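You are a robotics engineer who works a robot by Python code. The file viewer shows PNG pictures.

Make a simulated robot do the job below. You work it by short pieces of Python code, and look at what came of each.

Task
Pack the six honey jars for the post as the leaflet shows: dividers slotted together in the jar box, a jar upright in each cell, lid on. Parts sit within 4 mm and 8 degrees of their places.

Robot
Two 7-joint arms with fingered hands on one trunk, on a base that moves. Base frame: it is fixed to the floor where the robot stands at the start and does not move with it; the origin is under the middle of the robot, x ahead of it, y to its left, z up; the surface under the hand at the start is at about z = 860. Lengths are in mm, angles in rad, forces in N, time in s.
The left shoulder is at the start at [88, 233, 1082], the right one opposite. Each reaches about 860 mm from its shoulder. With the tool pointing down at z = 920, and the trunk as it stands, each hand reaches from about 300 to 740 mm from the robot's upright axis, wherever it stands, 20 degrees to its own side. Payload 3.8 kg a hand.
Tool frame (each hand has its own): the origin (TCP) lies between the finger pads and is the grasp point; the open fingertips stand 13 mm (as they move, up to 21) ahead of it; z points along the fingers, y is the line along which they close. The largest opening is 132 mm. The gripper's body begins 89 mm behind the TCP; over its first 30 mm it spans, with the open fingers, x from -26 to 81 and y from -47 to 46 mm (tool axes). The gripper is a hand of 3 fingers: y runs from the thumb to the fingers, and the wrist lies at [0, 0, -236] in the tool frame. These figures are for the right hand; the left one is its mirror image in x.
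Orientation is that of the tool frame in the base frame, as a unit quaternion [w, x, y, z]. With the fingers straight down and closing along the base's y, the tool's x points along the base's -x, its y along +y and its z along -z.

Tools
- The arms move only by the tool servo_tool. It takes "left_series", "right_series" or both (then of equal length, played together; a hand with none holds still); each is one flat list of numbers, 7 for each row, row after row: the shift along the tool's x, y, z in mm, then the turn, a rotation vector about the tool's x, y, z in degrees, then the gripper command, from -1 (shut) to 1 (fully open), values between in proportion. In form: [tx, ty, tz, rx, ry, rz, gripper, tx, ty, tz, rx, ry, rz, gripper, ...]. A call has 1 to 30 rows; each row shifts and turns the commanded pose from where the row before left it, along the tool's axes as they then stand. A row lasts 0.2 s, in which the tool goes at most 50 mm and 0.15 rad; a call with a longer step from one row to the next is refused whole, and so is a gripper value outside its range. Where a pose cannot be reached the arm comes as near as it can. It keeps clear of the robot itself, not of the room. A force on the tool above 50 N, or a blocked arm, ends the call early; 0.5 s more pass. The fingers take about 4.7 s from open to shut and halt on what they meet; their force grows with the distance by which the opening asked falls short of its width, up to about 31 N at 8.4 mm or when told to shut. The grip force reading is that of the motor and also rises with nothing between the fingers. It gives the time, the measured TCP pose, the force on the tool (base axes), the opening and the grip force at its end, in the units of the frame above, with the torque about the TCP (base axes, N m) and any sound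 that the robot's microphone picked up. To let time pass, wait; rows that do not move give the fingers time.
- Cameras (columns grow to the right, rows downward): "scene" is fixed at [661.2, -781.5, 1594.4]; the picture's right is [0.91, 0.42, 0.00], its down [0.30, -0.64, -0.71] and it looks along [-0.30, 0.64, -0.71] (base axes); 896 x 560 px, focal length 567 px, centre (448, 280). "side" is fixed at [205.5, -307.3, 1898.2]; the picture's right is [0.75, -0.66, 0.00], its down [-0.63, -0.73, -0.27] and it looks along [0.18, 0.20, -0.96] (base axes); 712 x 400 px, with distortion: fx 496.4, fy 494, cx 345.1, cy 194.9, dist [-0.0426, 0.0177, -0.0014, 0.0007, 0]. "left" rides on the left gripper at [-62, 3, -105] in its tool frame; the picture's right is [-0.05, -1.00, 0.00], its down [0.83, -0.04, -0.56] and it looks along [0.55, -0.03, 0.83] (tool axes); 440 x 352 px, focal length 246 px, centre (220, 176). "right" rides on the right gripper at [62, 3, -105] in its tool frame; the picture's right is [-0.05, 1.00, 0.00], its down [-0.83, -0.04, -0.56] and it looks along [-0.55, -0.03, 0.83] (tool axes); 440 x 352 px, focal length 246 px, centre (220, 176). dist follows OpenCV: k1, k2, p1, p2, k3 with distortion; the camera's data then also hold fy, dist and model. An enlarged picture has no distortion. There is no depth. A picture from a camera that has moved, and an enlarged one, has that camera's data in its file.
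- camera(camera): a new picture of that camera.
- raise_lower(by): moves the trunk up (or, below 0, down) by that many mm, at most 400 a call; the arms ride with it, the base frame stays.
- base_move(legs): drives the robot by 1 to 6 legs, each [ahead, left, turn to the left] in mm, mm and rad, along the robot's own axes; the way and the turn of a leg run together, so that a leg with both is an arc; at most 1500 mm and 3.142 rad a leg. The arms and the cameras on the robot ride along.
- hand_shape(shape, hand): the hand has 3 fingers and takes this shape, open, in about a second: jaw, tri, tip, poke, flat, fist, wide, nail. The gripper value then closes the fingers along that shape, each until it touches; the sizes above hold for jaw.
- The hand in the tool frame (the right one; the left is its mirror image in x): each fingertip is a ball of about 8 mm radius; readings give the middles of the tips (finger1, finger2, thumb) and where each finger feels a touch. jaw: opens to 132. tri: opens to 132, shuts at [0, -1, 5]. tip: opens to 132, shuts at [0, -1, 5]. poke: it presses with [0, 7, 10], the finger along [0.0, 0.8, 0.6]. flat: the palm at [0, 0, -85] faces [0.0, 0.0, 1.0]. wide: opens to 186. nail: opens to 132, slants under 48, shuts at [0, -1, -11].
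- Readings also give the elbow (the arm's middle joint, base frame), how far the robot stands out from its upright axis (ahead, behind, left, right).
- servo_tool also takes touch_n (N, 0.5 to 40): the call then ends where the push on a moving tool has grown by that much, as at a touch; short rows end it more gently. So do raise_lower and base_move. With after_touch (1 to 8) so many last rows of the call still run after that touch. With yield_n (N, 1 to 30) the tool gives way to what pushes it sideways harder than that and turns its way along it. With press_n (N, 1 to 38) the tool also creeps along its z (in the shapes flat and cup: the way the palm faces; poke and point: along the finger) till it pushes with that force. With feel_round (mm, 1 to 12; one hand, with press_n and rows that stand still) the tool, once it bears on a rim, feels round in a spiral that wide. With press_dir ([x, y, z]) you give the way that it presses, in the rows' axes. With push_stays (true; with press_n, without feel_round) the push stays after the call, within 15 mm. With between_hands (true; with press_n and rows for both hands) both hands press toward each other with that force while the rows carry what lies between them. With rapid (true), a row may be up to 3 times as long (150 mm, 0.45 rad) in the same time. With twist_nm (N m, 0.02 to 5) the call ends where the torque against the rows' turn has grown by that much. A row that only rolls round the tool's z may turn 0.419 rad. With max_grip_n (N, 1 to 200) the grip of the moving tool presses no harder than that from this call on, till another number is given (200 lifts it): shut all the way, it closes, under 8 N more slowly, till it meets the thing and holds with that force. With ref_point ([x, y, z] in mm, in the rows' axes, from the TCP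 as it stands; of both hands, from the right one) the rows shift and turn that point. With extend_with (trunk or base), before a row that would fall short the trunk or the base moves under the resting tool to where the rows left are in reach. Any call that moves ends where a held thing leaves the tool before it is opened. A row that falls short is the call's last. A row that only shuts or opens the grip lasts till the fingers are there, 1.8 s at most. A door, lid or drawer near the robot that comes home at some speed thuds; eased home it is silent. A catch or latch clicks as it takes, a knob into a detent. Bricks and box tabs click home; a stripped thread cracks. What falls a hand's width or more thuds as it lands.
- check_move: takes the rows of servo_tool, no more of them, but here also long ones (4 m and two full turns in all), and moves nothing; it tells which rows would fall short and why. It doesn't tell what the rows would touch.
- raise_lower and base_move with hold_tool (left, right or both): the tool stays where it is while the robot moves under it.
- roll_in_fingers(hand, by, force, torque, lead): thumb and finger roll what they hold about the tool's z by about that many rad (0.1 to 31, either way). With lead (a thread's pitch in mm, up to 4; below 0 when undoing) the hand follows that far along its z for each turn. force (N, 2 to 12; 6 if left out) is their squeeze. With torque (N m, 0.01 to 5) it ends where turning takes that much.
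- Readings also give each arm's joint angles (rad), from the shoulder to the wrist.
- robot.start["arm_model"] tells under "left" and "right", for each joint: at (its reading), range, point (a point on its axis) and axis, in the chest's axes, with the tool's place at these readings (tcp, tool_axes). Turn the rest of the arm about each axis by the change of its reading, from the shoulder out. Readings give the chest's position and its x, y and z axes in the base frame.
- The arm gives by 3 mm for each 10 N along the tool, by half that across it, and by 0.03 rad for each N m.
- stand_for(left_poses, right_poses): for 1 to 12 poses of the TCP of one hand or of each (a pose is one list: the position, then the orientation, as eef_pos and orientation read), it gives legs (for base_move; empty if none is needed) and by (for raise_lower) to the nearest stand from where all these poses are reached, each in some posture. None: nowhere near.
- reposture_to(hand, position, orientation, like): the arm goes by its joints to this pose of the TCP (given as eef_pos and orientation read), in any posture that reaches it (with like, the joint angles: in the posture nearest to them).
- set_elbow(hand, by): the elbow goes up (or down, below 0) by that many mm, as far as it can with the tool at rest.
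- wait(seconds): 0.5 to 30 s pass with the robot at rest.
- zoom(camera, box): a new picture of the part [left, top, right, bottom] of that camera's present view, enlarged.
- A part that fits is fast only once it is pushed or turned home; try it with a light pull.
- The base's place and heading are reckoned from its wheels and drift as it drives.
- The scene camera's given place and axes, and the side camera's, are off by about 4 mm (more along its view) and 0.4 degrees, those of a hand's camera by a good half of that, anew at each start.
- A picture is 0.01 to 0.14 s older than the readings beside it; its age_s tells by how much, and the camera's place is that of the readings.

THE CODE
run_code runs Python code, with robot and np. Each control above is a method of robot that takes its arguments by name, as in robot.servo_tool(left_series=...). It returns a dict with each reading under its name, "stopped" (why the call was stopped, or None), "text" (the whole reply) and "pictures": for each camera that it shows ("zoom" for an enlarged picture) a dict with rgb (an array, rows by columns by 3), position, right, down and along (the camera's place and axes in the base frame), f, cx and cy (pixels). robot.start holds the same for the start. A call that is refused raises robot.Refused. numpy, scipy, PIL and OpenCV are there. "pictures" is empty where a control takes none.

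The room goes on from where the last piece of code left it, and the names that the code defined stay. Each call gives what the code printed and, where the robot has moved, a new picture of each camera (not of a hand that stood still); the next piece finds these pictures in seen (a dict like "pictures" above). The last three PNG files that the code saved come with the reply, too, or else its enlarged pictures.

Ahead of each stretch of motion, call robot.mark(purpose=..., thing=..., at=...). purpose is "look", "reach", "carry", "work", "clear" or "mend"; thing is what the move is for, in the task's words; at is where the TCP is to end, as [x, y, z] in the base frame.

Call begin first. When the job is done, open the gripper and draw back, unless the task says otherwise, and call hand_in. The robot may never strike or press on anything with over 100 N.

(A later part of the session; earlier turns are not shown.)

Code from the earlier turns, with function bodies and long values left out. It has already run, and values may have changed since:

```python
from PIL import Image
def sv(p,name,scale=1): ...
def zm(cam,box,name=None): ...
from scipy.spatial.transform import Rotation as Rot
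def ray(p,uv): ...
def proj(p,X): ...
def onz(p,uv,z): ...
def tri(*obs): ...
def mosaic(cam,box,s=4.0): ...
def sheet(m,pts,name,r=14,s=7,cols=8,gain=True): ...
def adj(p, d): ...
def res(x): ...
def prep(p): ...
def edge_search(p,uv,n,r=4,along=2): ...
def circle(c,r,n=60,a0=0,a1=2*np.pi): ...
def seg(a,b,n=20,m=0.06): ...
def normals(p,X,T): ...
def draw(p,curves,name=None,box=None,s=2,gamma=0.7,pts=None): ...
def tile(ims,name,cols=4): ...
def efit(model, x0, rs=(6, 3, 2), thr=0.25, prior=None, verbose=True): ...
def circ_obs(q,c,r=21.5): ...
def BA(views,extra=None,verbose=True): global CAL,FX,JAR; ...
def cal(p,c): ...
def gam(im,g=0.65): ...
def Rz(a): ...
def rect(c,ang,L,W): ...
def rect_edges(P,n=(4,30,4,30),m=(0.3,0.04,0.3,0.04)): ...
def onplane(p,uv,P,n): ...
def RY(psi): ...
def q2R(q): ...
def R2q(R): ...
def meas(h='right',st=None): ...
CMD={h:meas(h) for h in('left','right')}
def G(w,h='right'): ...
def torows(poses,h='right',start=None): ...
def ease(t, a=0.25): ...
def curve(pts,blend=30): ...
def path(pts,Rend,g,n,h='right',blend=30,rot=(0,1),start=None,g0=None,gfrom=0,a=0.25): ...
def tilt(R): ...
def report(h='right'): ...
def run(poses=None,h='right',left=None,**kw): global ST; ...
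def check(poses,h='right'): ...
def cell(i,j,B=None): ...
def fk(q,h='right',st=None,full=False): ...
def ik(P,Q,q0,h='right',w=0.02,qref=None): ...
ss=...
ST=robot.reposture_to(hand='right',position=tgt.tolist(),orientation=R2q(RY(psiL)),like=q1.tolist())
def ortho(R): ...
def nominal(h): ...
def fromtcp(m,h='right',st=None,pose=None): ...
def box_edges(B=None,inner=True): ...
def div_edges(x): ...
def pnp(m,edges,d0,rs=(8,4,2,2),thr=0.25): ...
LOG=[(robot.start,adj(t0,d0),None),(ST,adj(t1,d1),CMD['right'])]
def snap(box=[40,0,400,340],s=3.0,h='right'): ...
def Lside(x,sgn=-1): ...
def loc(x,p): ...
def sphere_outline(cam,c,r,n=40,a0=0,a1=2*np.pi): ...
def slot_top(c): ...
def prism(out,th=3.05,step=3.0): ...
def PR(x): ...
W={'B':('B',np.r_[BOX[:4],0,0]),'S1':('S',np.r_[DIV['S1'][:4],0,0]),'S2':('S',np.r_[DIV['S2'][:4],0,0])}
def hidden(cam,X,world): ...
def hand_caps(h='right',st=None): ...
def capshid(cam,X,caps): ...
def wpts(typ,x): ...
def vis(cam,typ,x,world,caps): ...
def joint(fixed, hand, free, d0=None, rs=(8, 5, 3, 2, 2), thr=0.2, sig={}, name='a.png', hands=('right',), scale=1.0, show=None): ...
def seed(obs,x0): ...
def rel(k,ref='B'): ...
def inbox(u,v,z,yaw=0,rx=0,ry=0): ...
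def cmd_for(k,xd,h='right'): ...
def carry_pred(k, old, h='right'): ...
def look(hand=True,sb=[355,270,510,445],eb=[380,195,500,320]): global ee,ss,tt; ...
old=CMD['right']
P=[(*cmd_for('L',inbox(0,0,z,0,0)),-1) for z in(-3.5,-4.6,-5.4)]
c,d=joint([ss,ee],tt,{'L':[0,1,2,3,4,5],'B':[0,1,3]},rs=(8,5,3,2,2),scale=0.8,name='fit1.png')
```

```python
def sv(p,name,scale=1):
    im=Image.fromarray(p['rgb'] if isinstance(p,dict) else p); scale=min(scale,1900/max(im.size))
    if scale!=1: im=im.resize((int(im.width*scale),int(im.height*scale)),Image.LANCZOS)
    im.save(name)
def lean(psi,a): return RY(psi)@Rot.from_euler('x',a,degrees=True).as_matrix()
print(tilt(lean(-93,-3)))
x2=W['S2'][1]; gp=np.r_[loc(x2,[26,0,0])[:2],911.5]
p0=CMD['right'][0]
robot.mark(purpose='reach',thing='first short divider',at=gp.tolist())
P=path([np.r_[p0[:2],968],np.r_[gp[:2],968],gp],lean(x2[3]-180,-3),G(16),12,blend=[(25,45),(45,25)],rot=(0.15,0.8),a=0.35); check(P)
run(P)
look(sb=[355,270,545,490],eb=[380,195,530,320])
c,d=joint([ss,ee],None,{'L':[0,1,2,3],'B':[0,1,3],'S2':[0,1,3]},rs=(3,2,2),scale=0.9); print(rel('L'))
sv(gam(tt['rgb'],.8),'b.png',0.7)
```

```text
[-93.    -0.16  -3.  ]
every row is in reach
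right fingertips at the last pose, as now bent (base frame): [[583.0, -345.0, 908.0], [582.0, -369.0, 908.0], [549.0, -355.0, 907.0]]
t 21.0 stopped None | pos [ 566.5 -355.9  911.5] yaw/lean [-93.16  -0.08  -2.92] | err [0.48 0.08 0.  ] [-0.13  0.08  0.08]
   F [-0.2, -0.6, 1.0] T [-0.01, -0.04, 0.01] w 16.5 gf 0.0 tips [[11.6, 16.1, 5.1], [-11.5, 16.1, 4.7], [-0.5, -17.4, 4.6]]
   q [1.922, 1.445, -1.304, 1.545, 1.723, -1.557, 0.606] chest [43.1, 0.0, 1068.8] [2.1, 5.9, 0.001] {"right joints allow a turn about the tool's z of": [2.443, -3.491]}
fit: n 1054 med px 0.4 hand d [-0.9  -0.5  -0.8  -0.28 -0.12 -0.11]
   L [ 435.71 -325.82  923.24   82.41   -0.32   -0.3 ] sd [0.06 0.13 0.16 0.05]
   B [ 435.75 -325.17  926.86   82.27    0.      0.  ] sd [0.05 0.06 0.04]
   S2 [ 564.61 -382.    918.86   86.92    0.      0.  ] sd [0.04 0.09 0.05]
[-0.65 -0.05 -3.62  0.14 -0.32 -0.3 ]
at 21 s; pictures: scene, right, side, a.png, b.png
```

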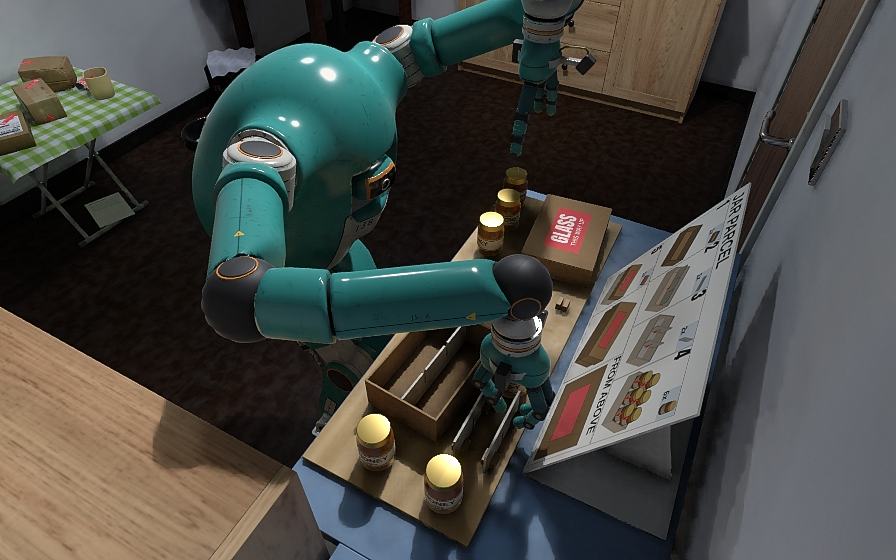

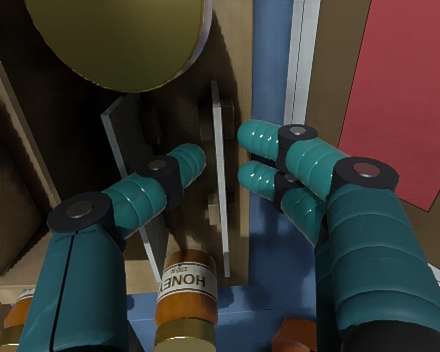

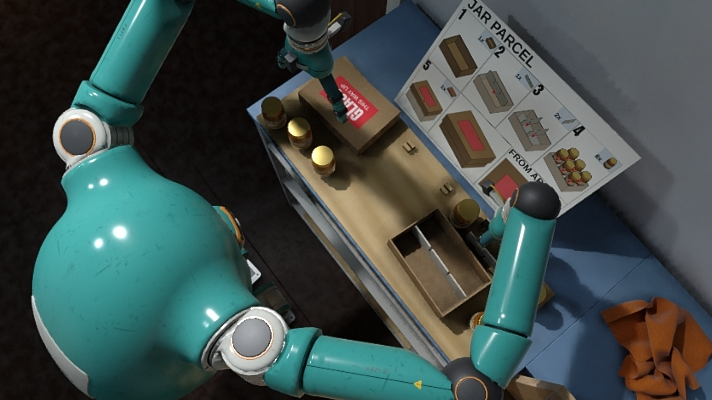

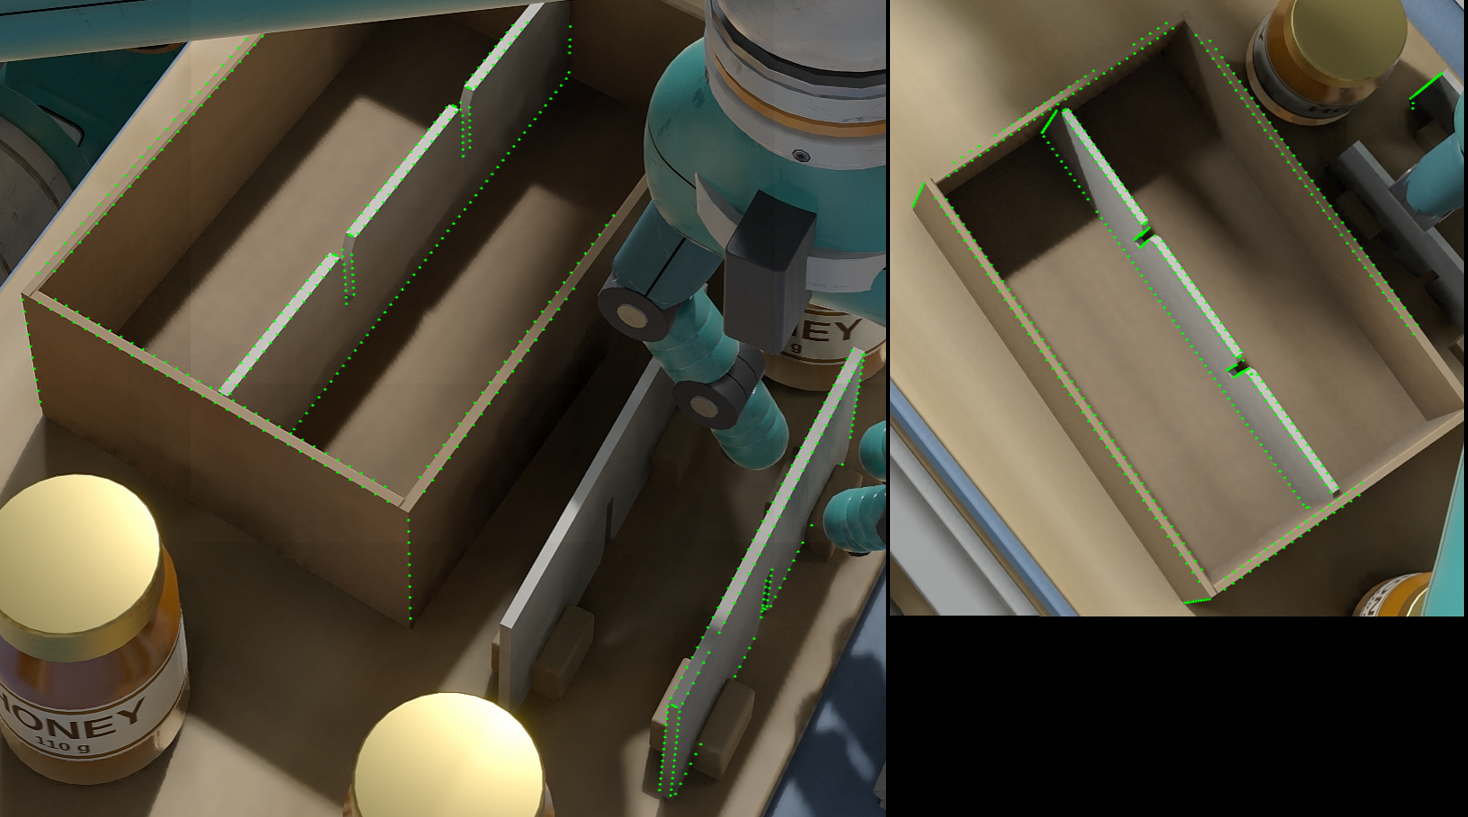

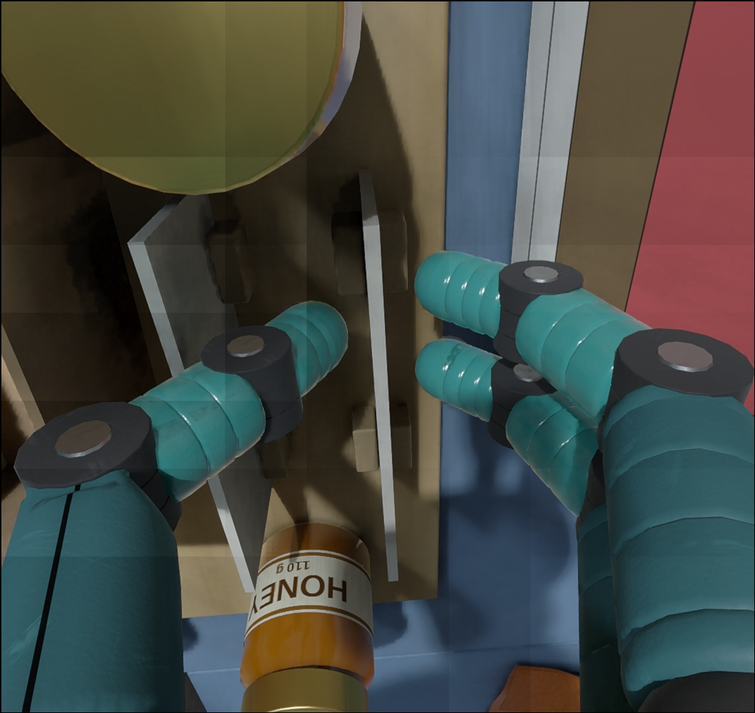

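```python
run([(*CMD['right'],-1)],max_grip_n=18)
assert len(ST.get('right_touch',[]))>=2 and ST['right_gripper_force']>8
uL=rel('L')[0]; old=CMD['right']
pt,Rt=cmd_for('S2',inbox(uL+29.6,0,55,90))
robot.mark(purpose='carry',thing='first short divider',at=(pt-[0,0,59]).tolist())
P=path([np.r_[old[0][:2],1012],np.r_[pt[:2],1012],pt],Rt,-1,22,blend=[(45,40),(50,28)],rot=(0.22,0.92),a=0.15); check(P)
print(max(np.linalg.norm(np.array(torows(P)).reshape(-1,7)[:,3:6],axis=1)))
```

```text
t 22.4 stopped None | pos [ 566.5 -356.   911.8] yaw/lean [-93.32  -0.25  -3.07] | err [ 0.48 -0.02  0.3 ] [-0.29 -0.09 -0.08]
   F [0.0, -0.4, -0.3] T [0.01, -0.03, 0.03] w 0.7 gf 18.0 tips [[11.9, 5.6, 4.2], [-12.2, 5.3, 3.7], [-0.3, -9.2, 2.2]]
   q [1.922, 1.445, -1.304, 1.546, 1.723, -1.557, 0.606] chest [43.1, 0.0, 1068.8] [2.1, 5.9, 0.001] {'left_mean force': [-0.18, 0.02, 0.15], 'right_mean force': [0.07, 0.09, 0.39], 'right_touch': [[11.6, 0.3, 4.9], [-11.6, 0.5, 4.6], [-0.1, -2.5, 3.8]], "right joints allow a turn about the tool's z of": [2.443, -3.491]}
every row is in reach
right fingertips at the last pose, as now bent (base frame): [[403.0, -285.0, 970.0], [427.0, -288.0, 971.0], [413.0, -301.0, 971.0]]
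6.520721742772771
at 22 s; pictures: scene, right, side
```

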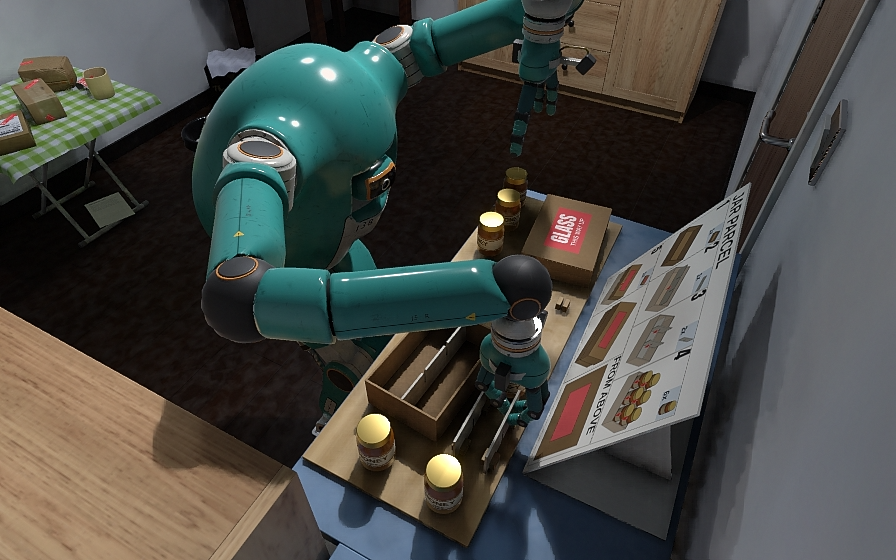

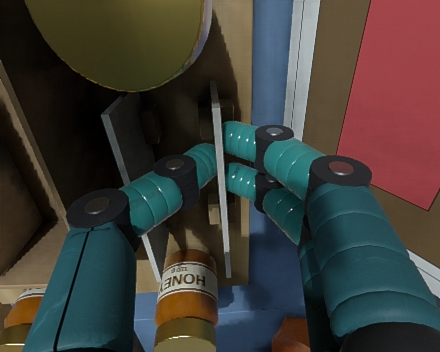

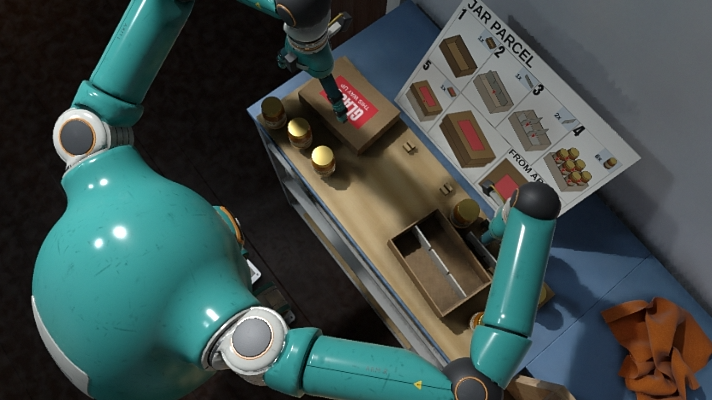

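```python
run(P); carry_pred('S2',old)
look(sb=[355,255,510,445]); print('pred',rel('S2'))
c,d=joint([ss,ee],tt,{'S2':[0,1,2,3,4,5]},rs=(14,10,6,4,3,2,2),scale=0.8); print(rel('S2'),rel('L'))
sv(gam(tt['rgb'],.8),'b.png'); sv(gam(ss['rgb']),'c.png')
```

```text
t 27.1 stopped None | pos [ 414.2 -292.8  974.7] yaw/lean [-7.8   2.86 -0.2 ] | err [0.38 0.17 0.2 ] [-0.13 -0.11  0.21]
   F [0.0, 0.2, 0.5] T [-0.02, -0.01, 0.01] w 0.2 gf 17.8 tips [[11.9, 5.2, 5.4], [-11.8, 5.5, 4.3], [-0.3, -9.2, 2.2]]
   q [1.969, 1.7, -1.114, 2.108, 1.972, -1.662, -0.513] chest [43.2, -0.4, 1068.6] [2.1, 5.9, 0.001] {'right_touch': [[11.1, -0.1, 5.6], [-11.2, 1.3, 3.7], [-0.3, -2.8, 4.0]], "right joints allow a turn about the tool's z of": [3.491, -2.443]}
pred [28.95  0.   55.   90.    0.    0.  ]
fit: n 673 med px 0.33 hand d [ 0.47 -1.16 -1.03 -0.38 -0.22 -0.07]
   S2 [ 440.14 -295.26  983.52  173.67    2.24   -0.14] sd [0.08 0.14 0.17 0.06 0.11 0.13]
[30.23 -0.33 56.66 91.4   2.24 -0.14] [-0.65 -0.05 -3.62  0.14 -0.32 -0.3 ]
at 27 s; pictures: scene, right, side, a.png, b.png, c.png
```

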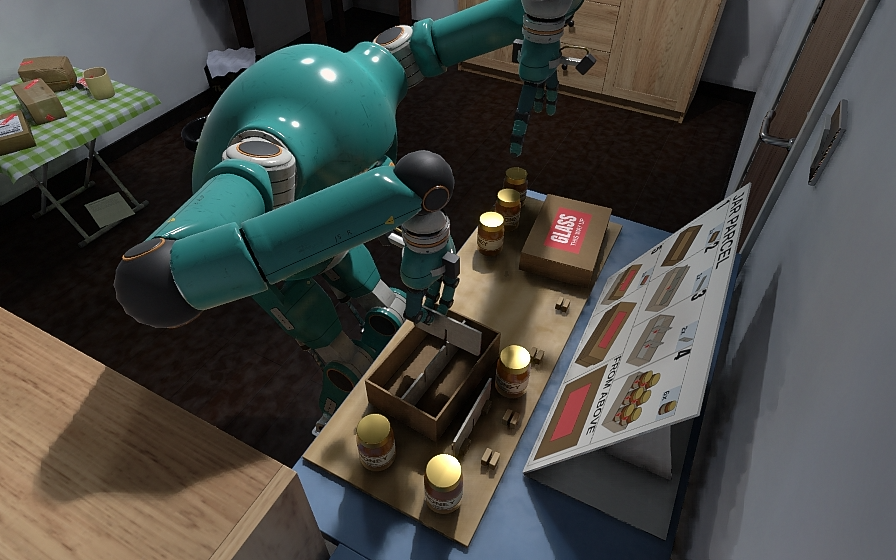

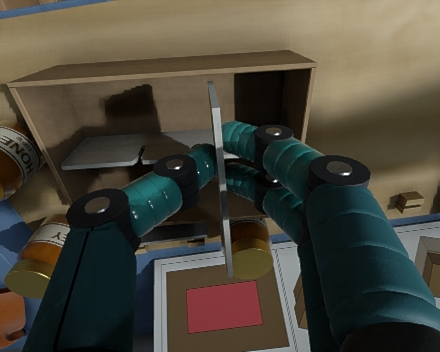

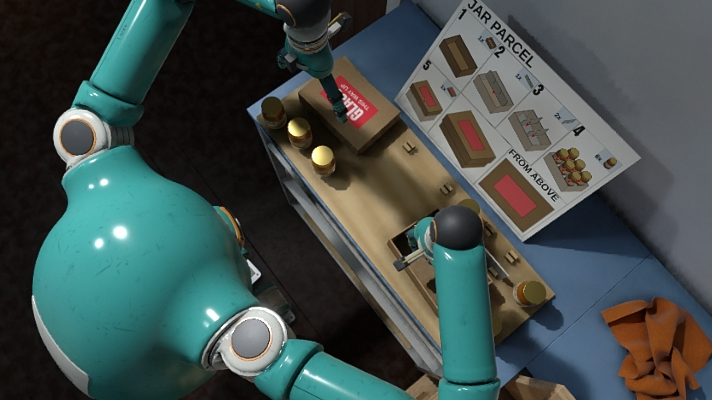

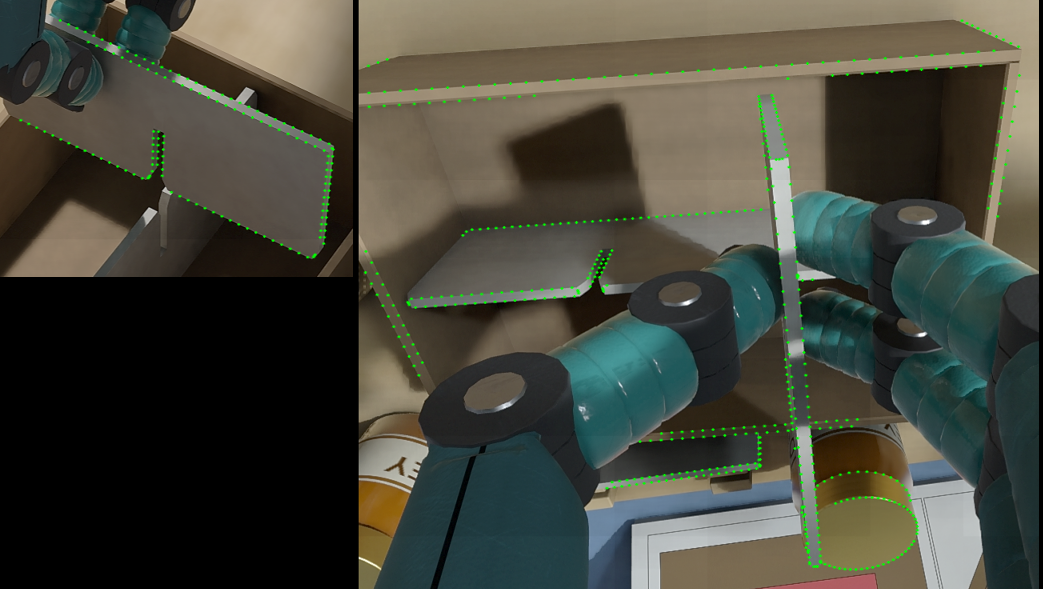

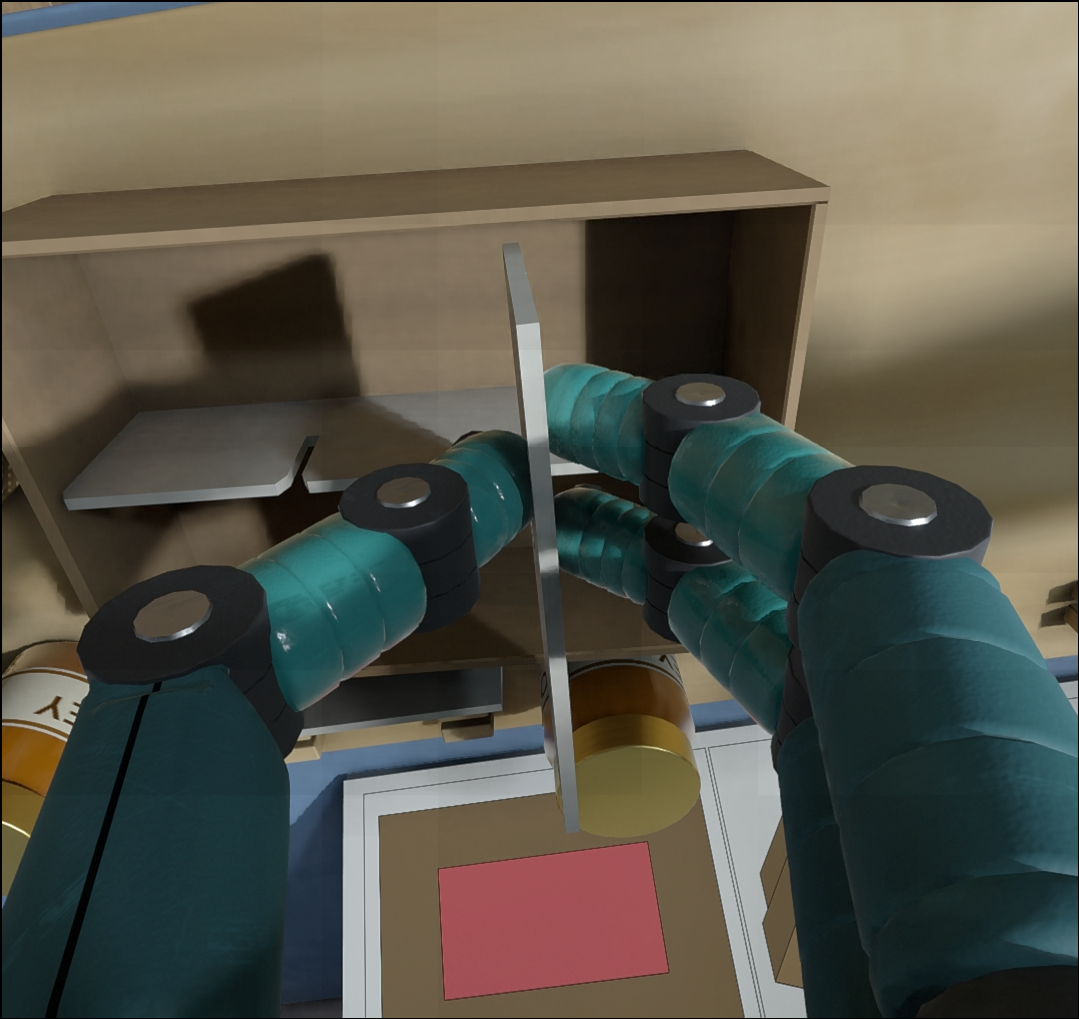

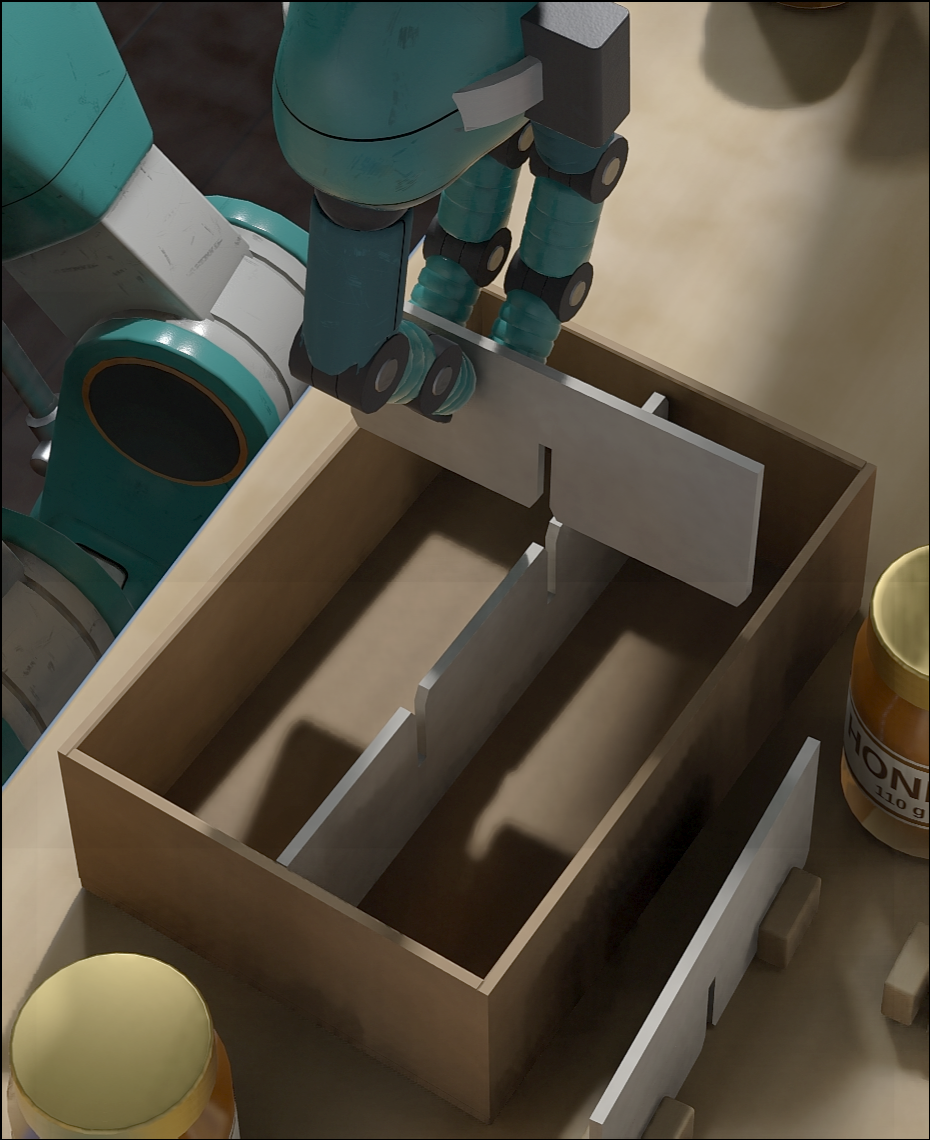

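```python
old=CMD['right']
P=[(*cmd_for('S2',inbox(29.1,0,z,90+yaw,rx)),-1) for z,yaw,rx in((54,.5,.8),(50,0,0),(45,0,0),(38,0,0),(30,0,0),(24,0,0),(20,0,0),(16,0,0),(10,0,0),(4,0,0),(0,0,0),(-2.5,0,0))]
run(P,touch_n=5); carry_pred('S2',old); print(ST['text'] if ST['stopped'] else '')
look(sb=[355,255,510,445]); print('pred',rel('S2'))
c,d=joint([ss,ee],tt,{'S2':[0,1,2,3,4,5],'L':[0,1,3,4],'B':[0,1,3]},rs=(8,6,4,3,2,2),scale=0.8); print(rel('S2'),rel('L'))
sv(gam(ss['rgb']),'c.png')
```

```text
t 30.1 stopped None | pos [ 414.3 -293.2  916.1] yaw/lean [-9.18  5.   -0.75] | err [ 0.82 -0.15  0.84] [-0.11 -0.16  0.17]
   F [-0.3, -0.6, -1.2] T [0.0, 0.0, -0.03] w 0.2 gf 18.1 tips [[11.9, 5.2, 5.4], [-11.8, 5.5, 4.3], [-0.3, -9.2, 2.2]]
   q [1.904, 1.738, -1.243, 2.176, 1.888, -1.461, -0.524] chest [43.3, -0.4, 1068.2] [2.1, 5.9, 0.001] {'right_touch': [[11.2, 0.0, 4.9], [-12.6, 0.6, 4.1], [-0.2, -2.5, 4.2]], "right joints allow a turn about the tool's z of": [3.491, -2.443]}

pred [29.1 -0.  -2.5 90.  -0.  -0. ]
fit: n 1050 med px 0.35 hand d [ 0.31 -0.38 -0.49 -0.05 -0.07 -0.16]
   S2 [ 440.56 -296.42  924.55  172.5     0.1     0.03] sd [0.22 0.13 0.23 0.1  0.14 0.25]
   L [ 436.29 -325.86  923.24   82.19    0.02   -0.3 ] sd [0.05 0.11 0.05 0.1 ]
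   B [ 436.09 -325.21  926.86   82.19    0.      0.  ] sd [0.05 0.05 0.04]
[29.14 -0.52 -2.32 90.3   0.1   0.03] [-0.61 -0.28 -3.62 -0.    0.02 -0.3 ]
at 30 s; pictures: scene, right, side, a.png, c.png
```

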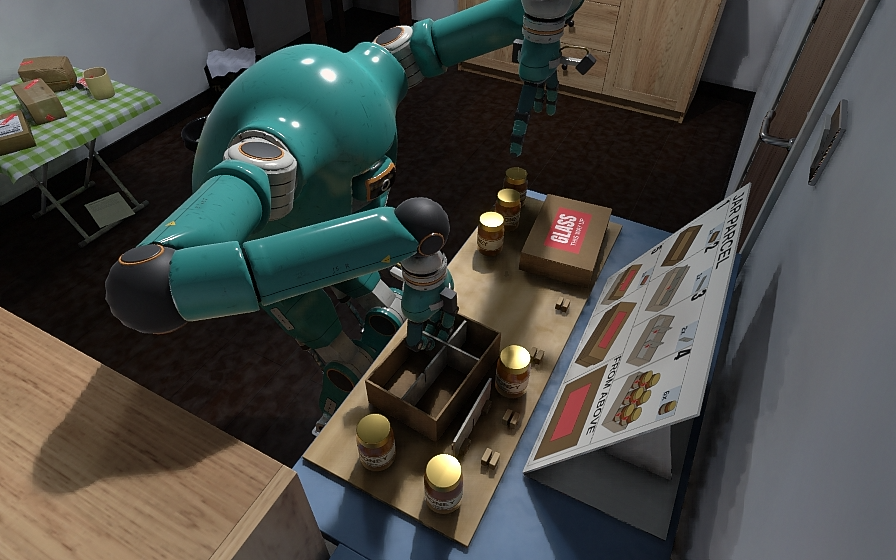

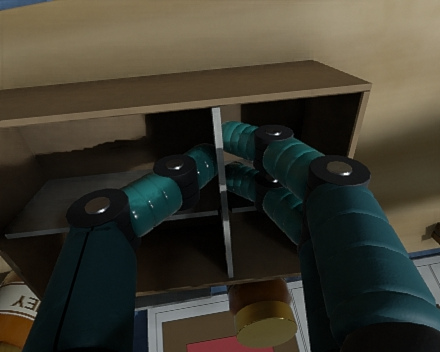

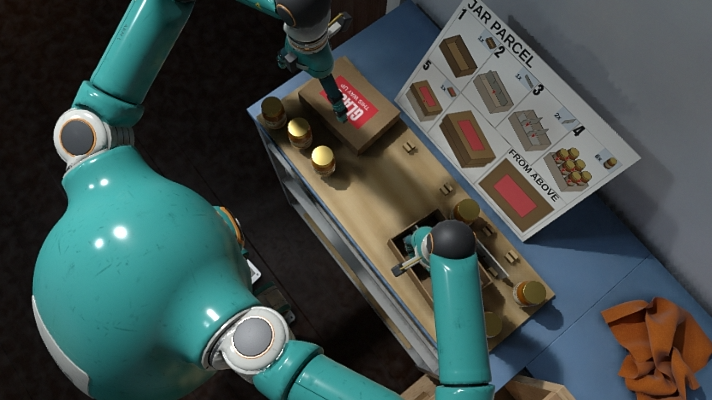

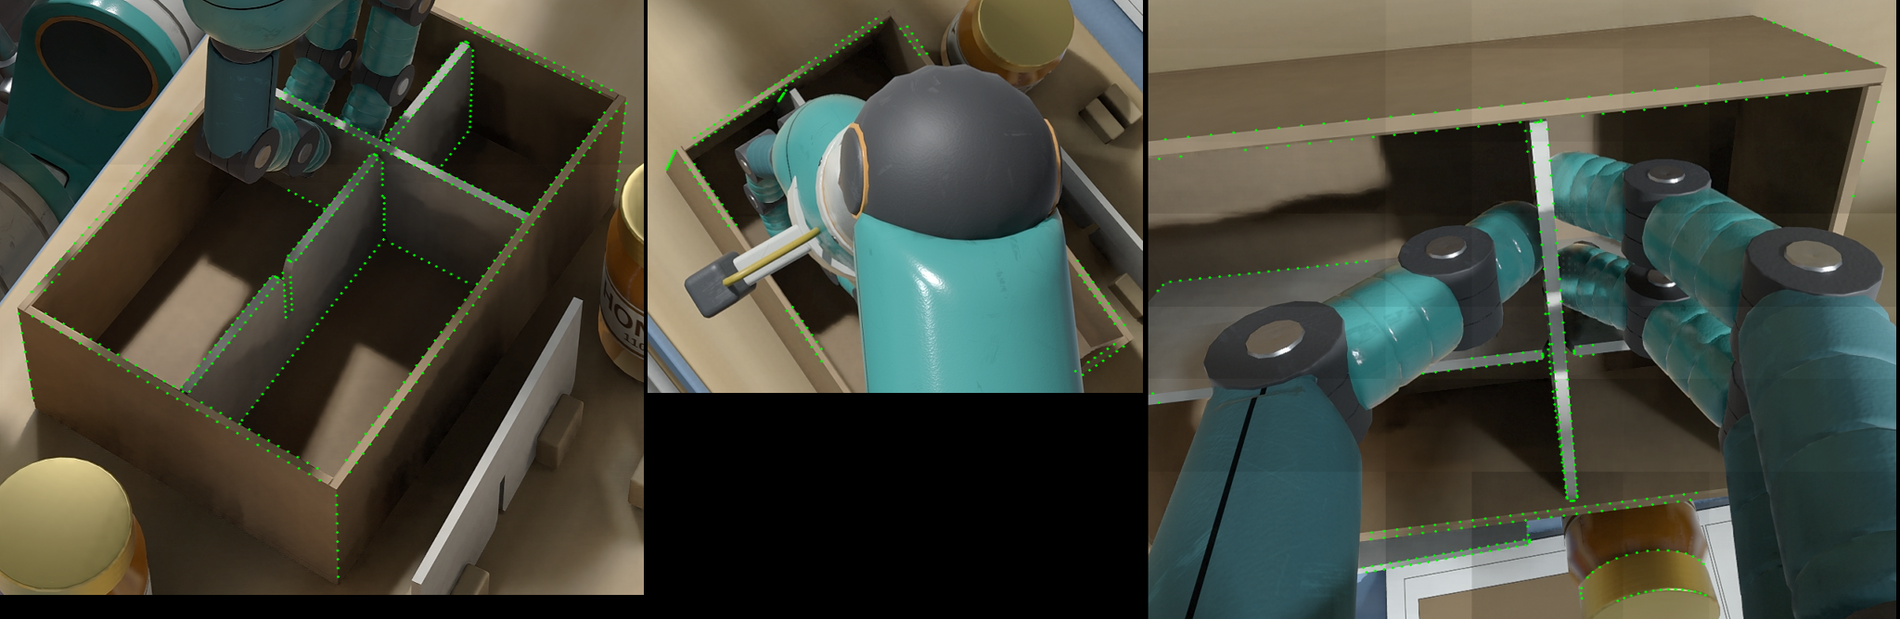

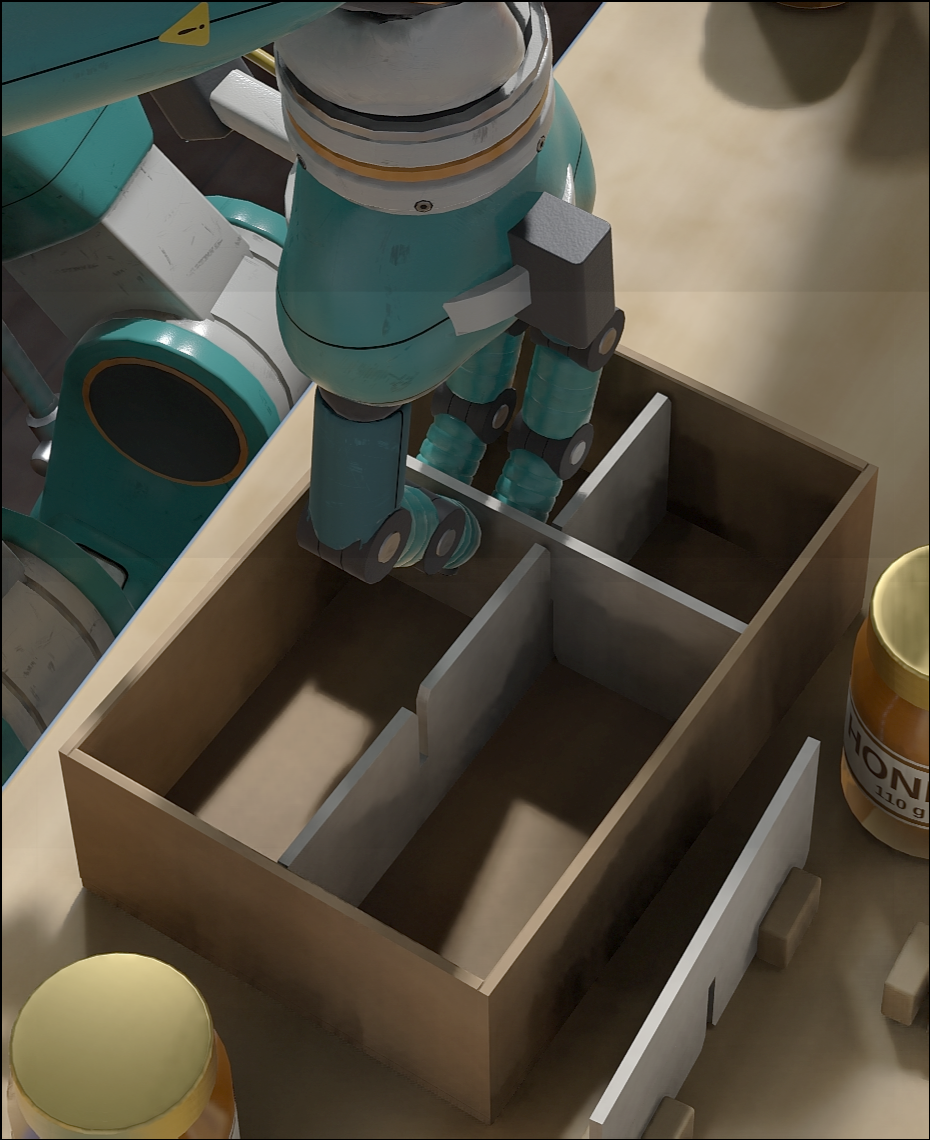

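```python
old=CMD['right']
robot.mark(purpose='work',thing='first short divider',at=(old[0]-[0,0,3]).tolist())
run([(old[0]-[0,0,dz],old[1],-1) for dz in(1.6,3.2)]); print(ST['text'].split('right_eef_pos')[1])
```

```text
t 30.9 stopped None | pos [ 414.4 -292.3  913.8] yaw/lean [-9.07  4.99 -0.86] | err [0.92 0.75 1.74] [ 0.   -0.17  0.06]
   F [-0.5, 0.4, 5.2] T [-0.02, 0.02, 0.0] w 0.4 gf 18.0 tips [[11.9, 5.2, 5.4], [-11.8, 5.5, 4.3], [-0.7, -7.2, 3.5]]
   q [1.899, 1.74, -1.244, 2.18, 1.885, -1.456, -0.524] chest [43.1, -0.3, 1068.3] [2.1, 5.9, 0.001] {'right_touch': [[11.2, 0.2, 5.2], [-11.8, 1.2, 4.1], [0.7, -3.0, 3.5]], "right joints allow a turn about the tool's z of": [3.491, -2.443]}
: [414.4, -292.3, 913.8]
right_orientation: [0.004, 0.079, 0.996, 0.044]
right_force: [-0.5, 0.4, 5.2]
right_torque: [-0.02, 0.02, 0.0]
right_grip_width: 0.4
right_gripper_force: 18.0
right_shape: jaw
right_fingertips: [[11.9, 5.2, 5.4], [-11.8, 5.5, 4.3], [-0.7, -7.2, 3.5]]
right_touch: [[11.2, 0.2, 5.2], [-11.8, 1.2, 4.1], [0.7, -3.0, 3.5]]
right_joint angles: [1.899, 1.74, -1.244, 2.18, 1.885, -1.456, -0.524]
right_elbow: [202.6, -527.2, 1153.6]
right joints allow a turn about the tool's z of: [3.491, -2.443]
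trunk travel left (down, up): [-369.0, 113.0]
robot x, y, heading: [2.1, 5.9, 0.001]
stands out: [524.0, 280.0, 375.0, 601.0]
chest position: [43.1, -0.3, 1068.3]
chest axes: [[0.8877, 0.0, -0.4604], [0.0, 1.0, -0.0001], [0.4604, 0.0001, 0.8877]]
at 31 s; pictures: scene, side
```

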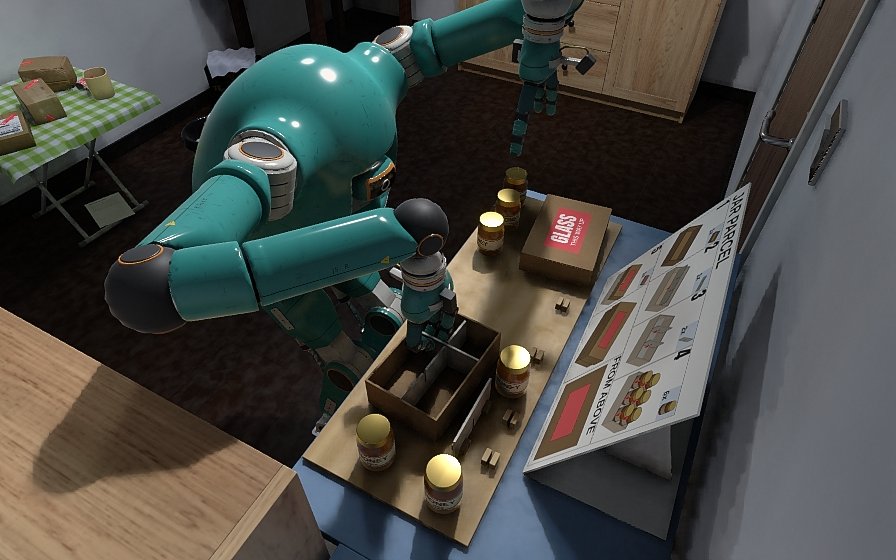

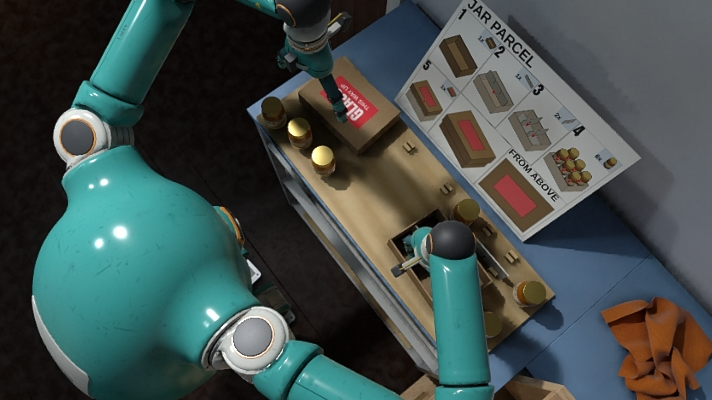

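```python
p0,R_=CMD['right']
robot.mark(purpose='clear',thing='first short divider',at=(p0+[0,0,40]).tolist())
run([(p0,R_,G(13))])
W['S2'][1][2]=W['L'][1][2]
x1=W['S1'][1]; gp=np.r_[loc(x1,[-28,-2.8,0])[:2],914]; Rg=lean(x1[3]-180,11)
robot.mark(purpose='reach',thing='second short divider',at=gp.tolist())
P=path([np.r_[p0[:2],972],np.r_[gp[:2],972],np.r_[gp[:2],937]],Rg,G(13),18,blend=[(25,45),(45,25)],rot=(0.13,0.92),a=0.2); check(P)
run(P)
look(sb=[355,270,545,490],eb=[380,195,530,320])
c,d=joint([ss,ee],None,{'L':[0,1,2,3],'B':[0,1,3],'S2':[0,1,2,3,5]},rs=(3,2,2),scale=0.9); print(rel('L'),rel('S2'))
c,d=joint([],tt,{},rs=(12,8,5,3,2,2),name='b.png')
sv(gam(ss['rgb']),'c.png')
```

```text
t 32.6 stopped None | pos [ 414.3 -292.3  913.8] yaw/lean [-9.07  5.   -0.74] | err [0.82 0.75 1.74] [ 0.   -0.16  0.17]
   F [-0.2, 0.2, 0.3] T [-0.03, -0.03, 0.03] w 12.4 gf 0.0 tips [[11.3, 15.7, 4.6], [-11.8, 14.7, 5.5], [-0.6, -15.2, 4.1]]
   q [1.901, 1.738, -1.243, 2.18, 1.887, -1.457, -0.522] chest [43.3, -0.4, 1068.2] [2.1, 5.9, 0.001] {'left_mean force': [0.0, 0.13, -0.19], 'right_mean force': [0.03, 0.11, 0.46], "right joints allow a turn about the tool's z of": [3.491, -2.443]}
every row is in reach
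right fingertips at the last pose, as now bent (base frame): [[536.0, -396.0, 929.0], [533.0, -420.0, 930.0], [506.0, -406.0, 936.0]]
t 36.4 stopped None | pos [ 520.5 -408.   937.9] yaw/lean [-92.85   0.52  10.95] | err [-0.41 -0.36  0.9 ] [ 0.21 -0.07 -0.04]
   F [0.2, -0.7, 0.7] T [-0.03, -0.03, -0.04] w 11.9 gf 0.0 tips [[11.3, 15.7, 4.6], [-11.8, 14.7, 5.5], [-0.6, -15.2, 4.1]]
   q [1.955, 1.468, -1.318, 1.377, 1.84, -1.829, 0.431] chest [43.2, -0.4, 1068.6] [2.1, 5.9, 0.001] {"right joints allow a turn about the tool's z of": [2.618, -3.316]}
fit: n 884 med px 0.35 hand d [-0.9  -0.5  -0.8  -0.28 -0.12 -0.11]
   L [ 436.26 -325.33  923.43   82.33    0.02   -0.3 ] sd [0.05 0.11 0.14 0.06]
   B [ 436.07 -325.12  926.86   82.17    0.      0.  ] sd [0.05 0.06 0.04]
   S2 [ 440.8  -296.03  922.41  172.55    0.1    -0.05] sd [0.29 0.07 0.79 0.09 1.06]
[-0.18 -0.22 -3.43  0.16  0.02 -0.3 ] [29.46 -0.72 -4.45 90.38  0.1  -0.05]
fit: n 353 med px 0.41 hand d [ 0.69 -1.95 -0.98 -0.26 -0.27 -0.12]
at 36 s; pictures: scene, right, side, a.png, b.png, c.png
```

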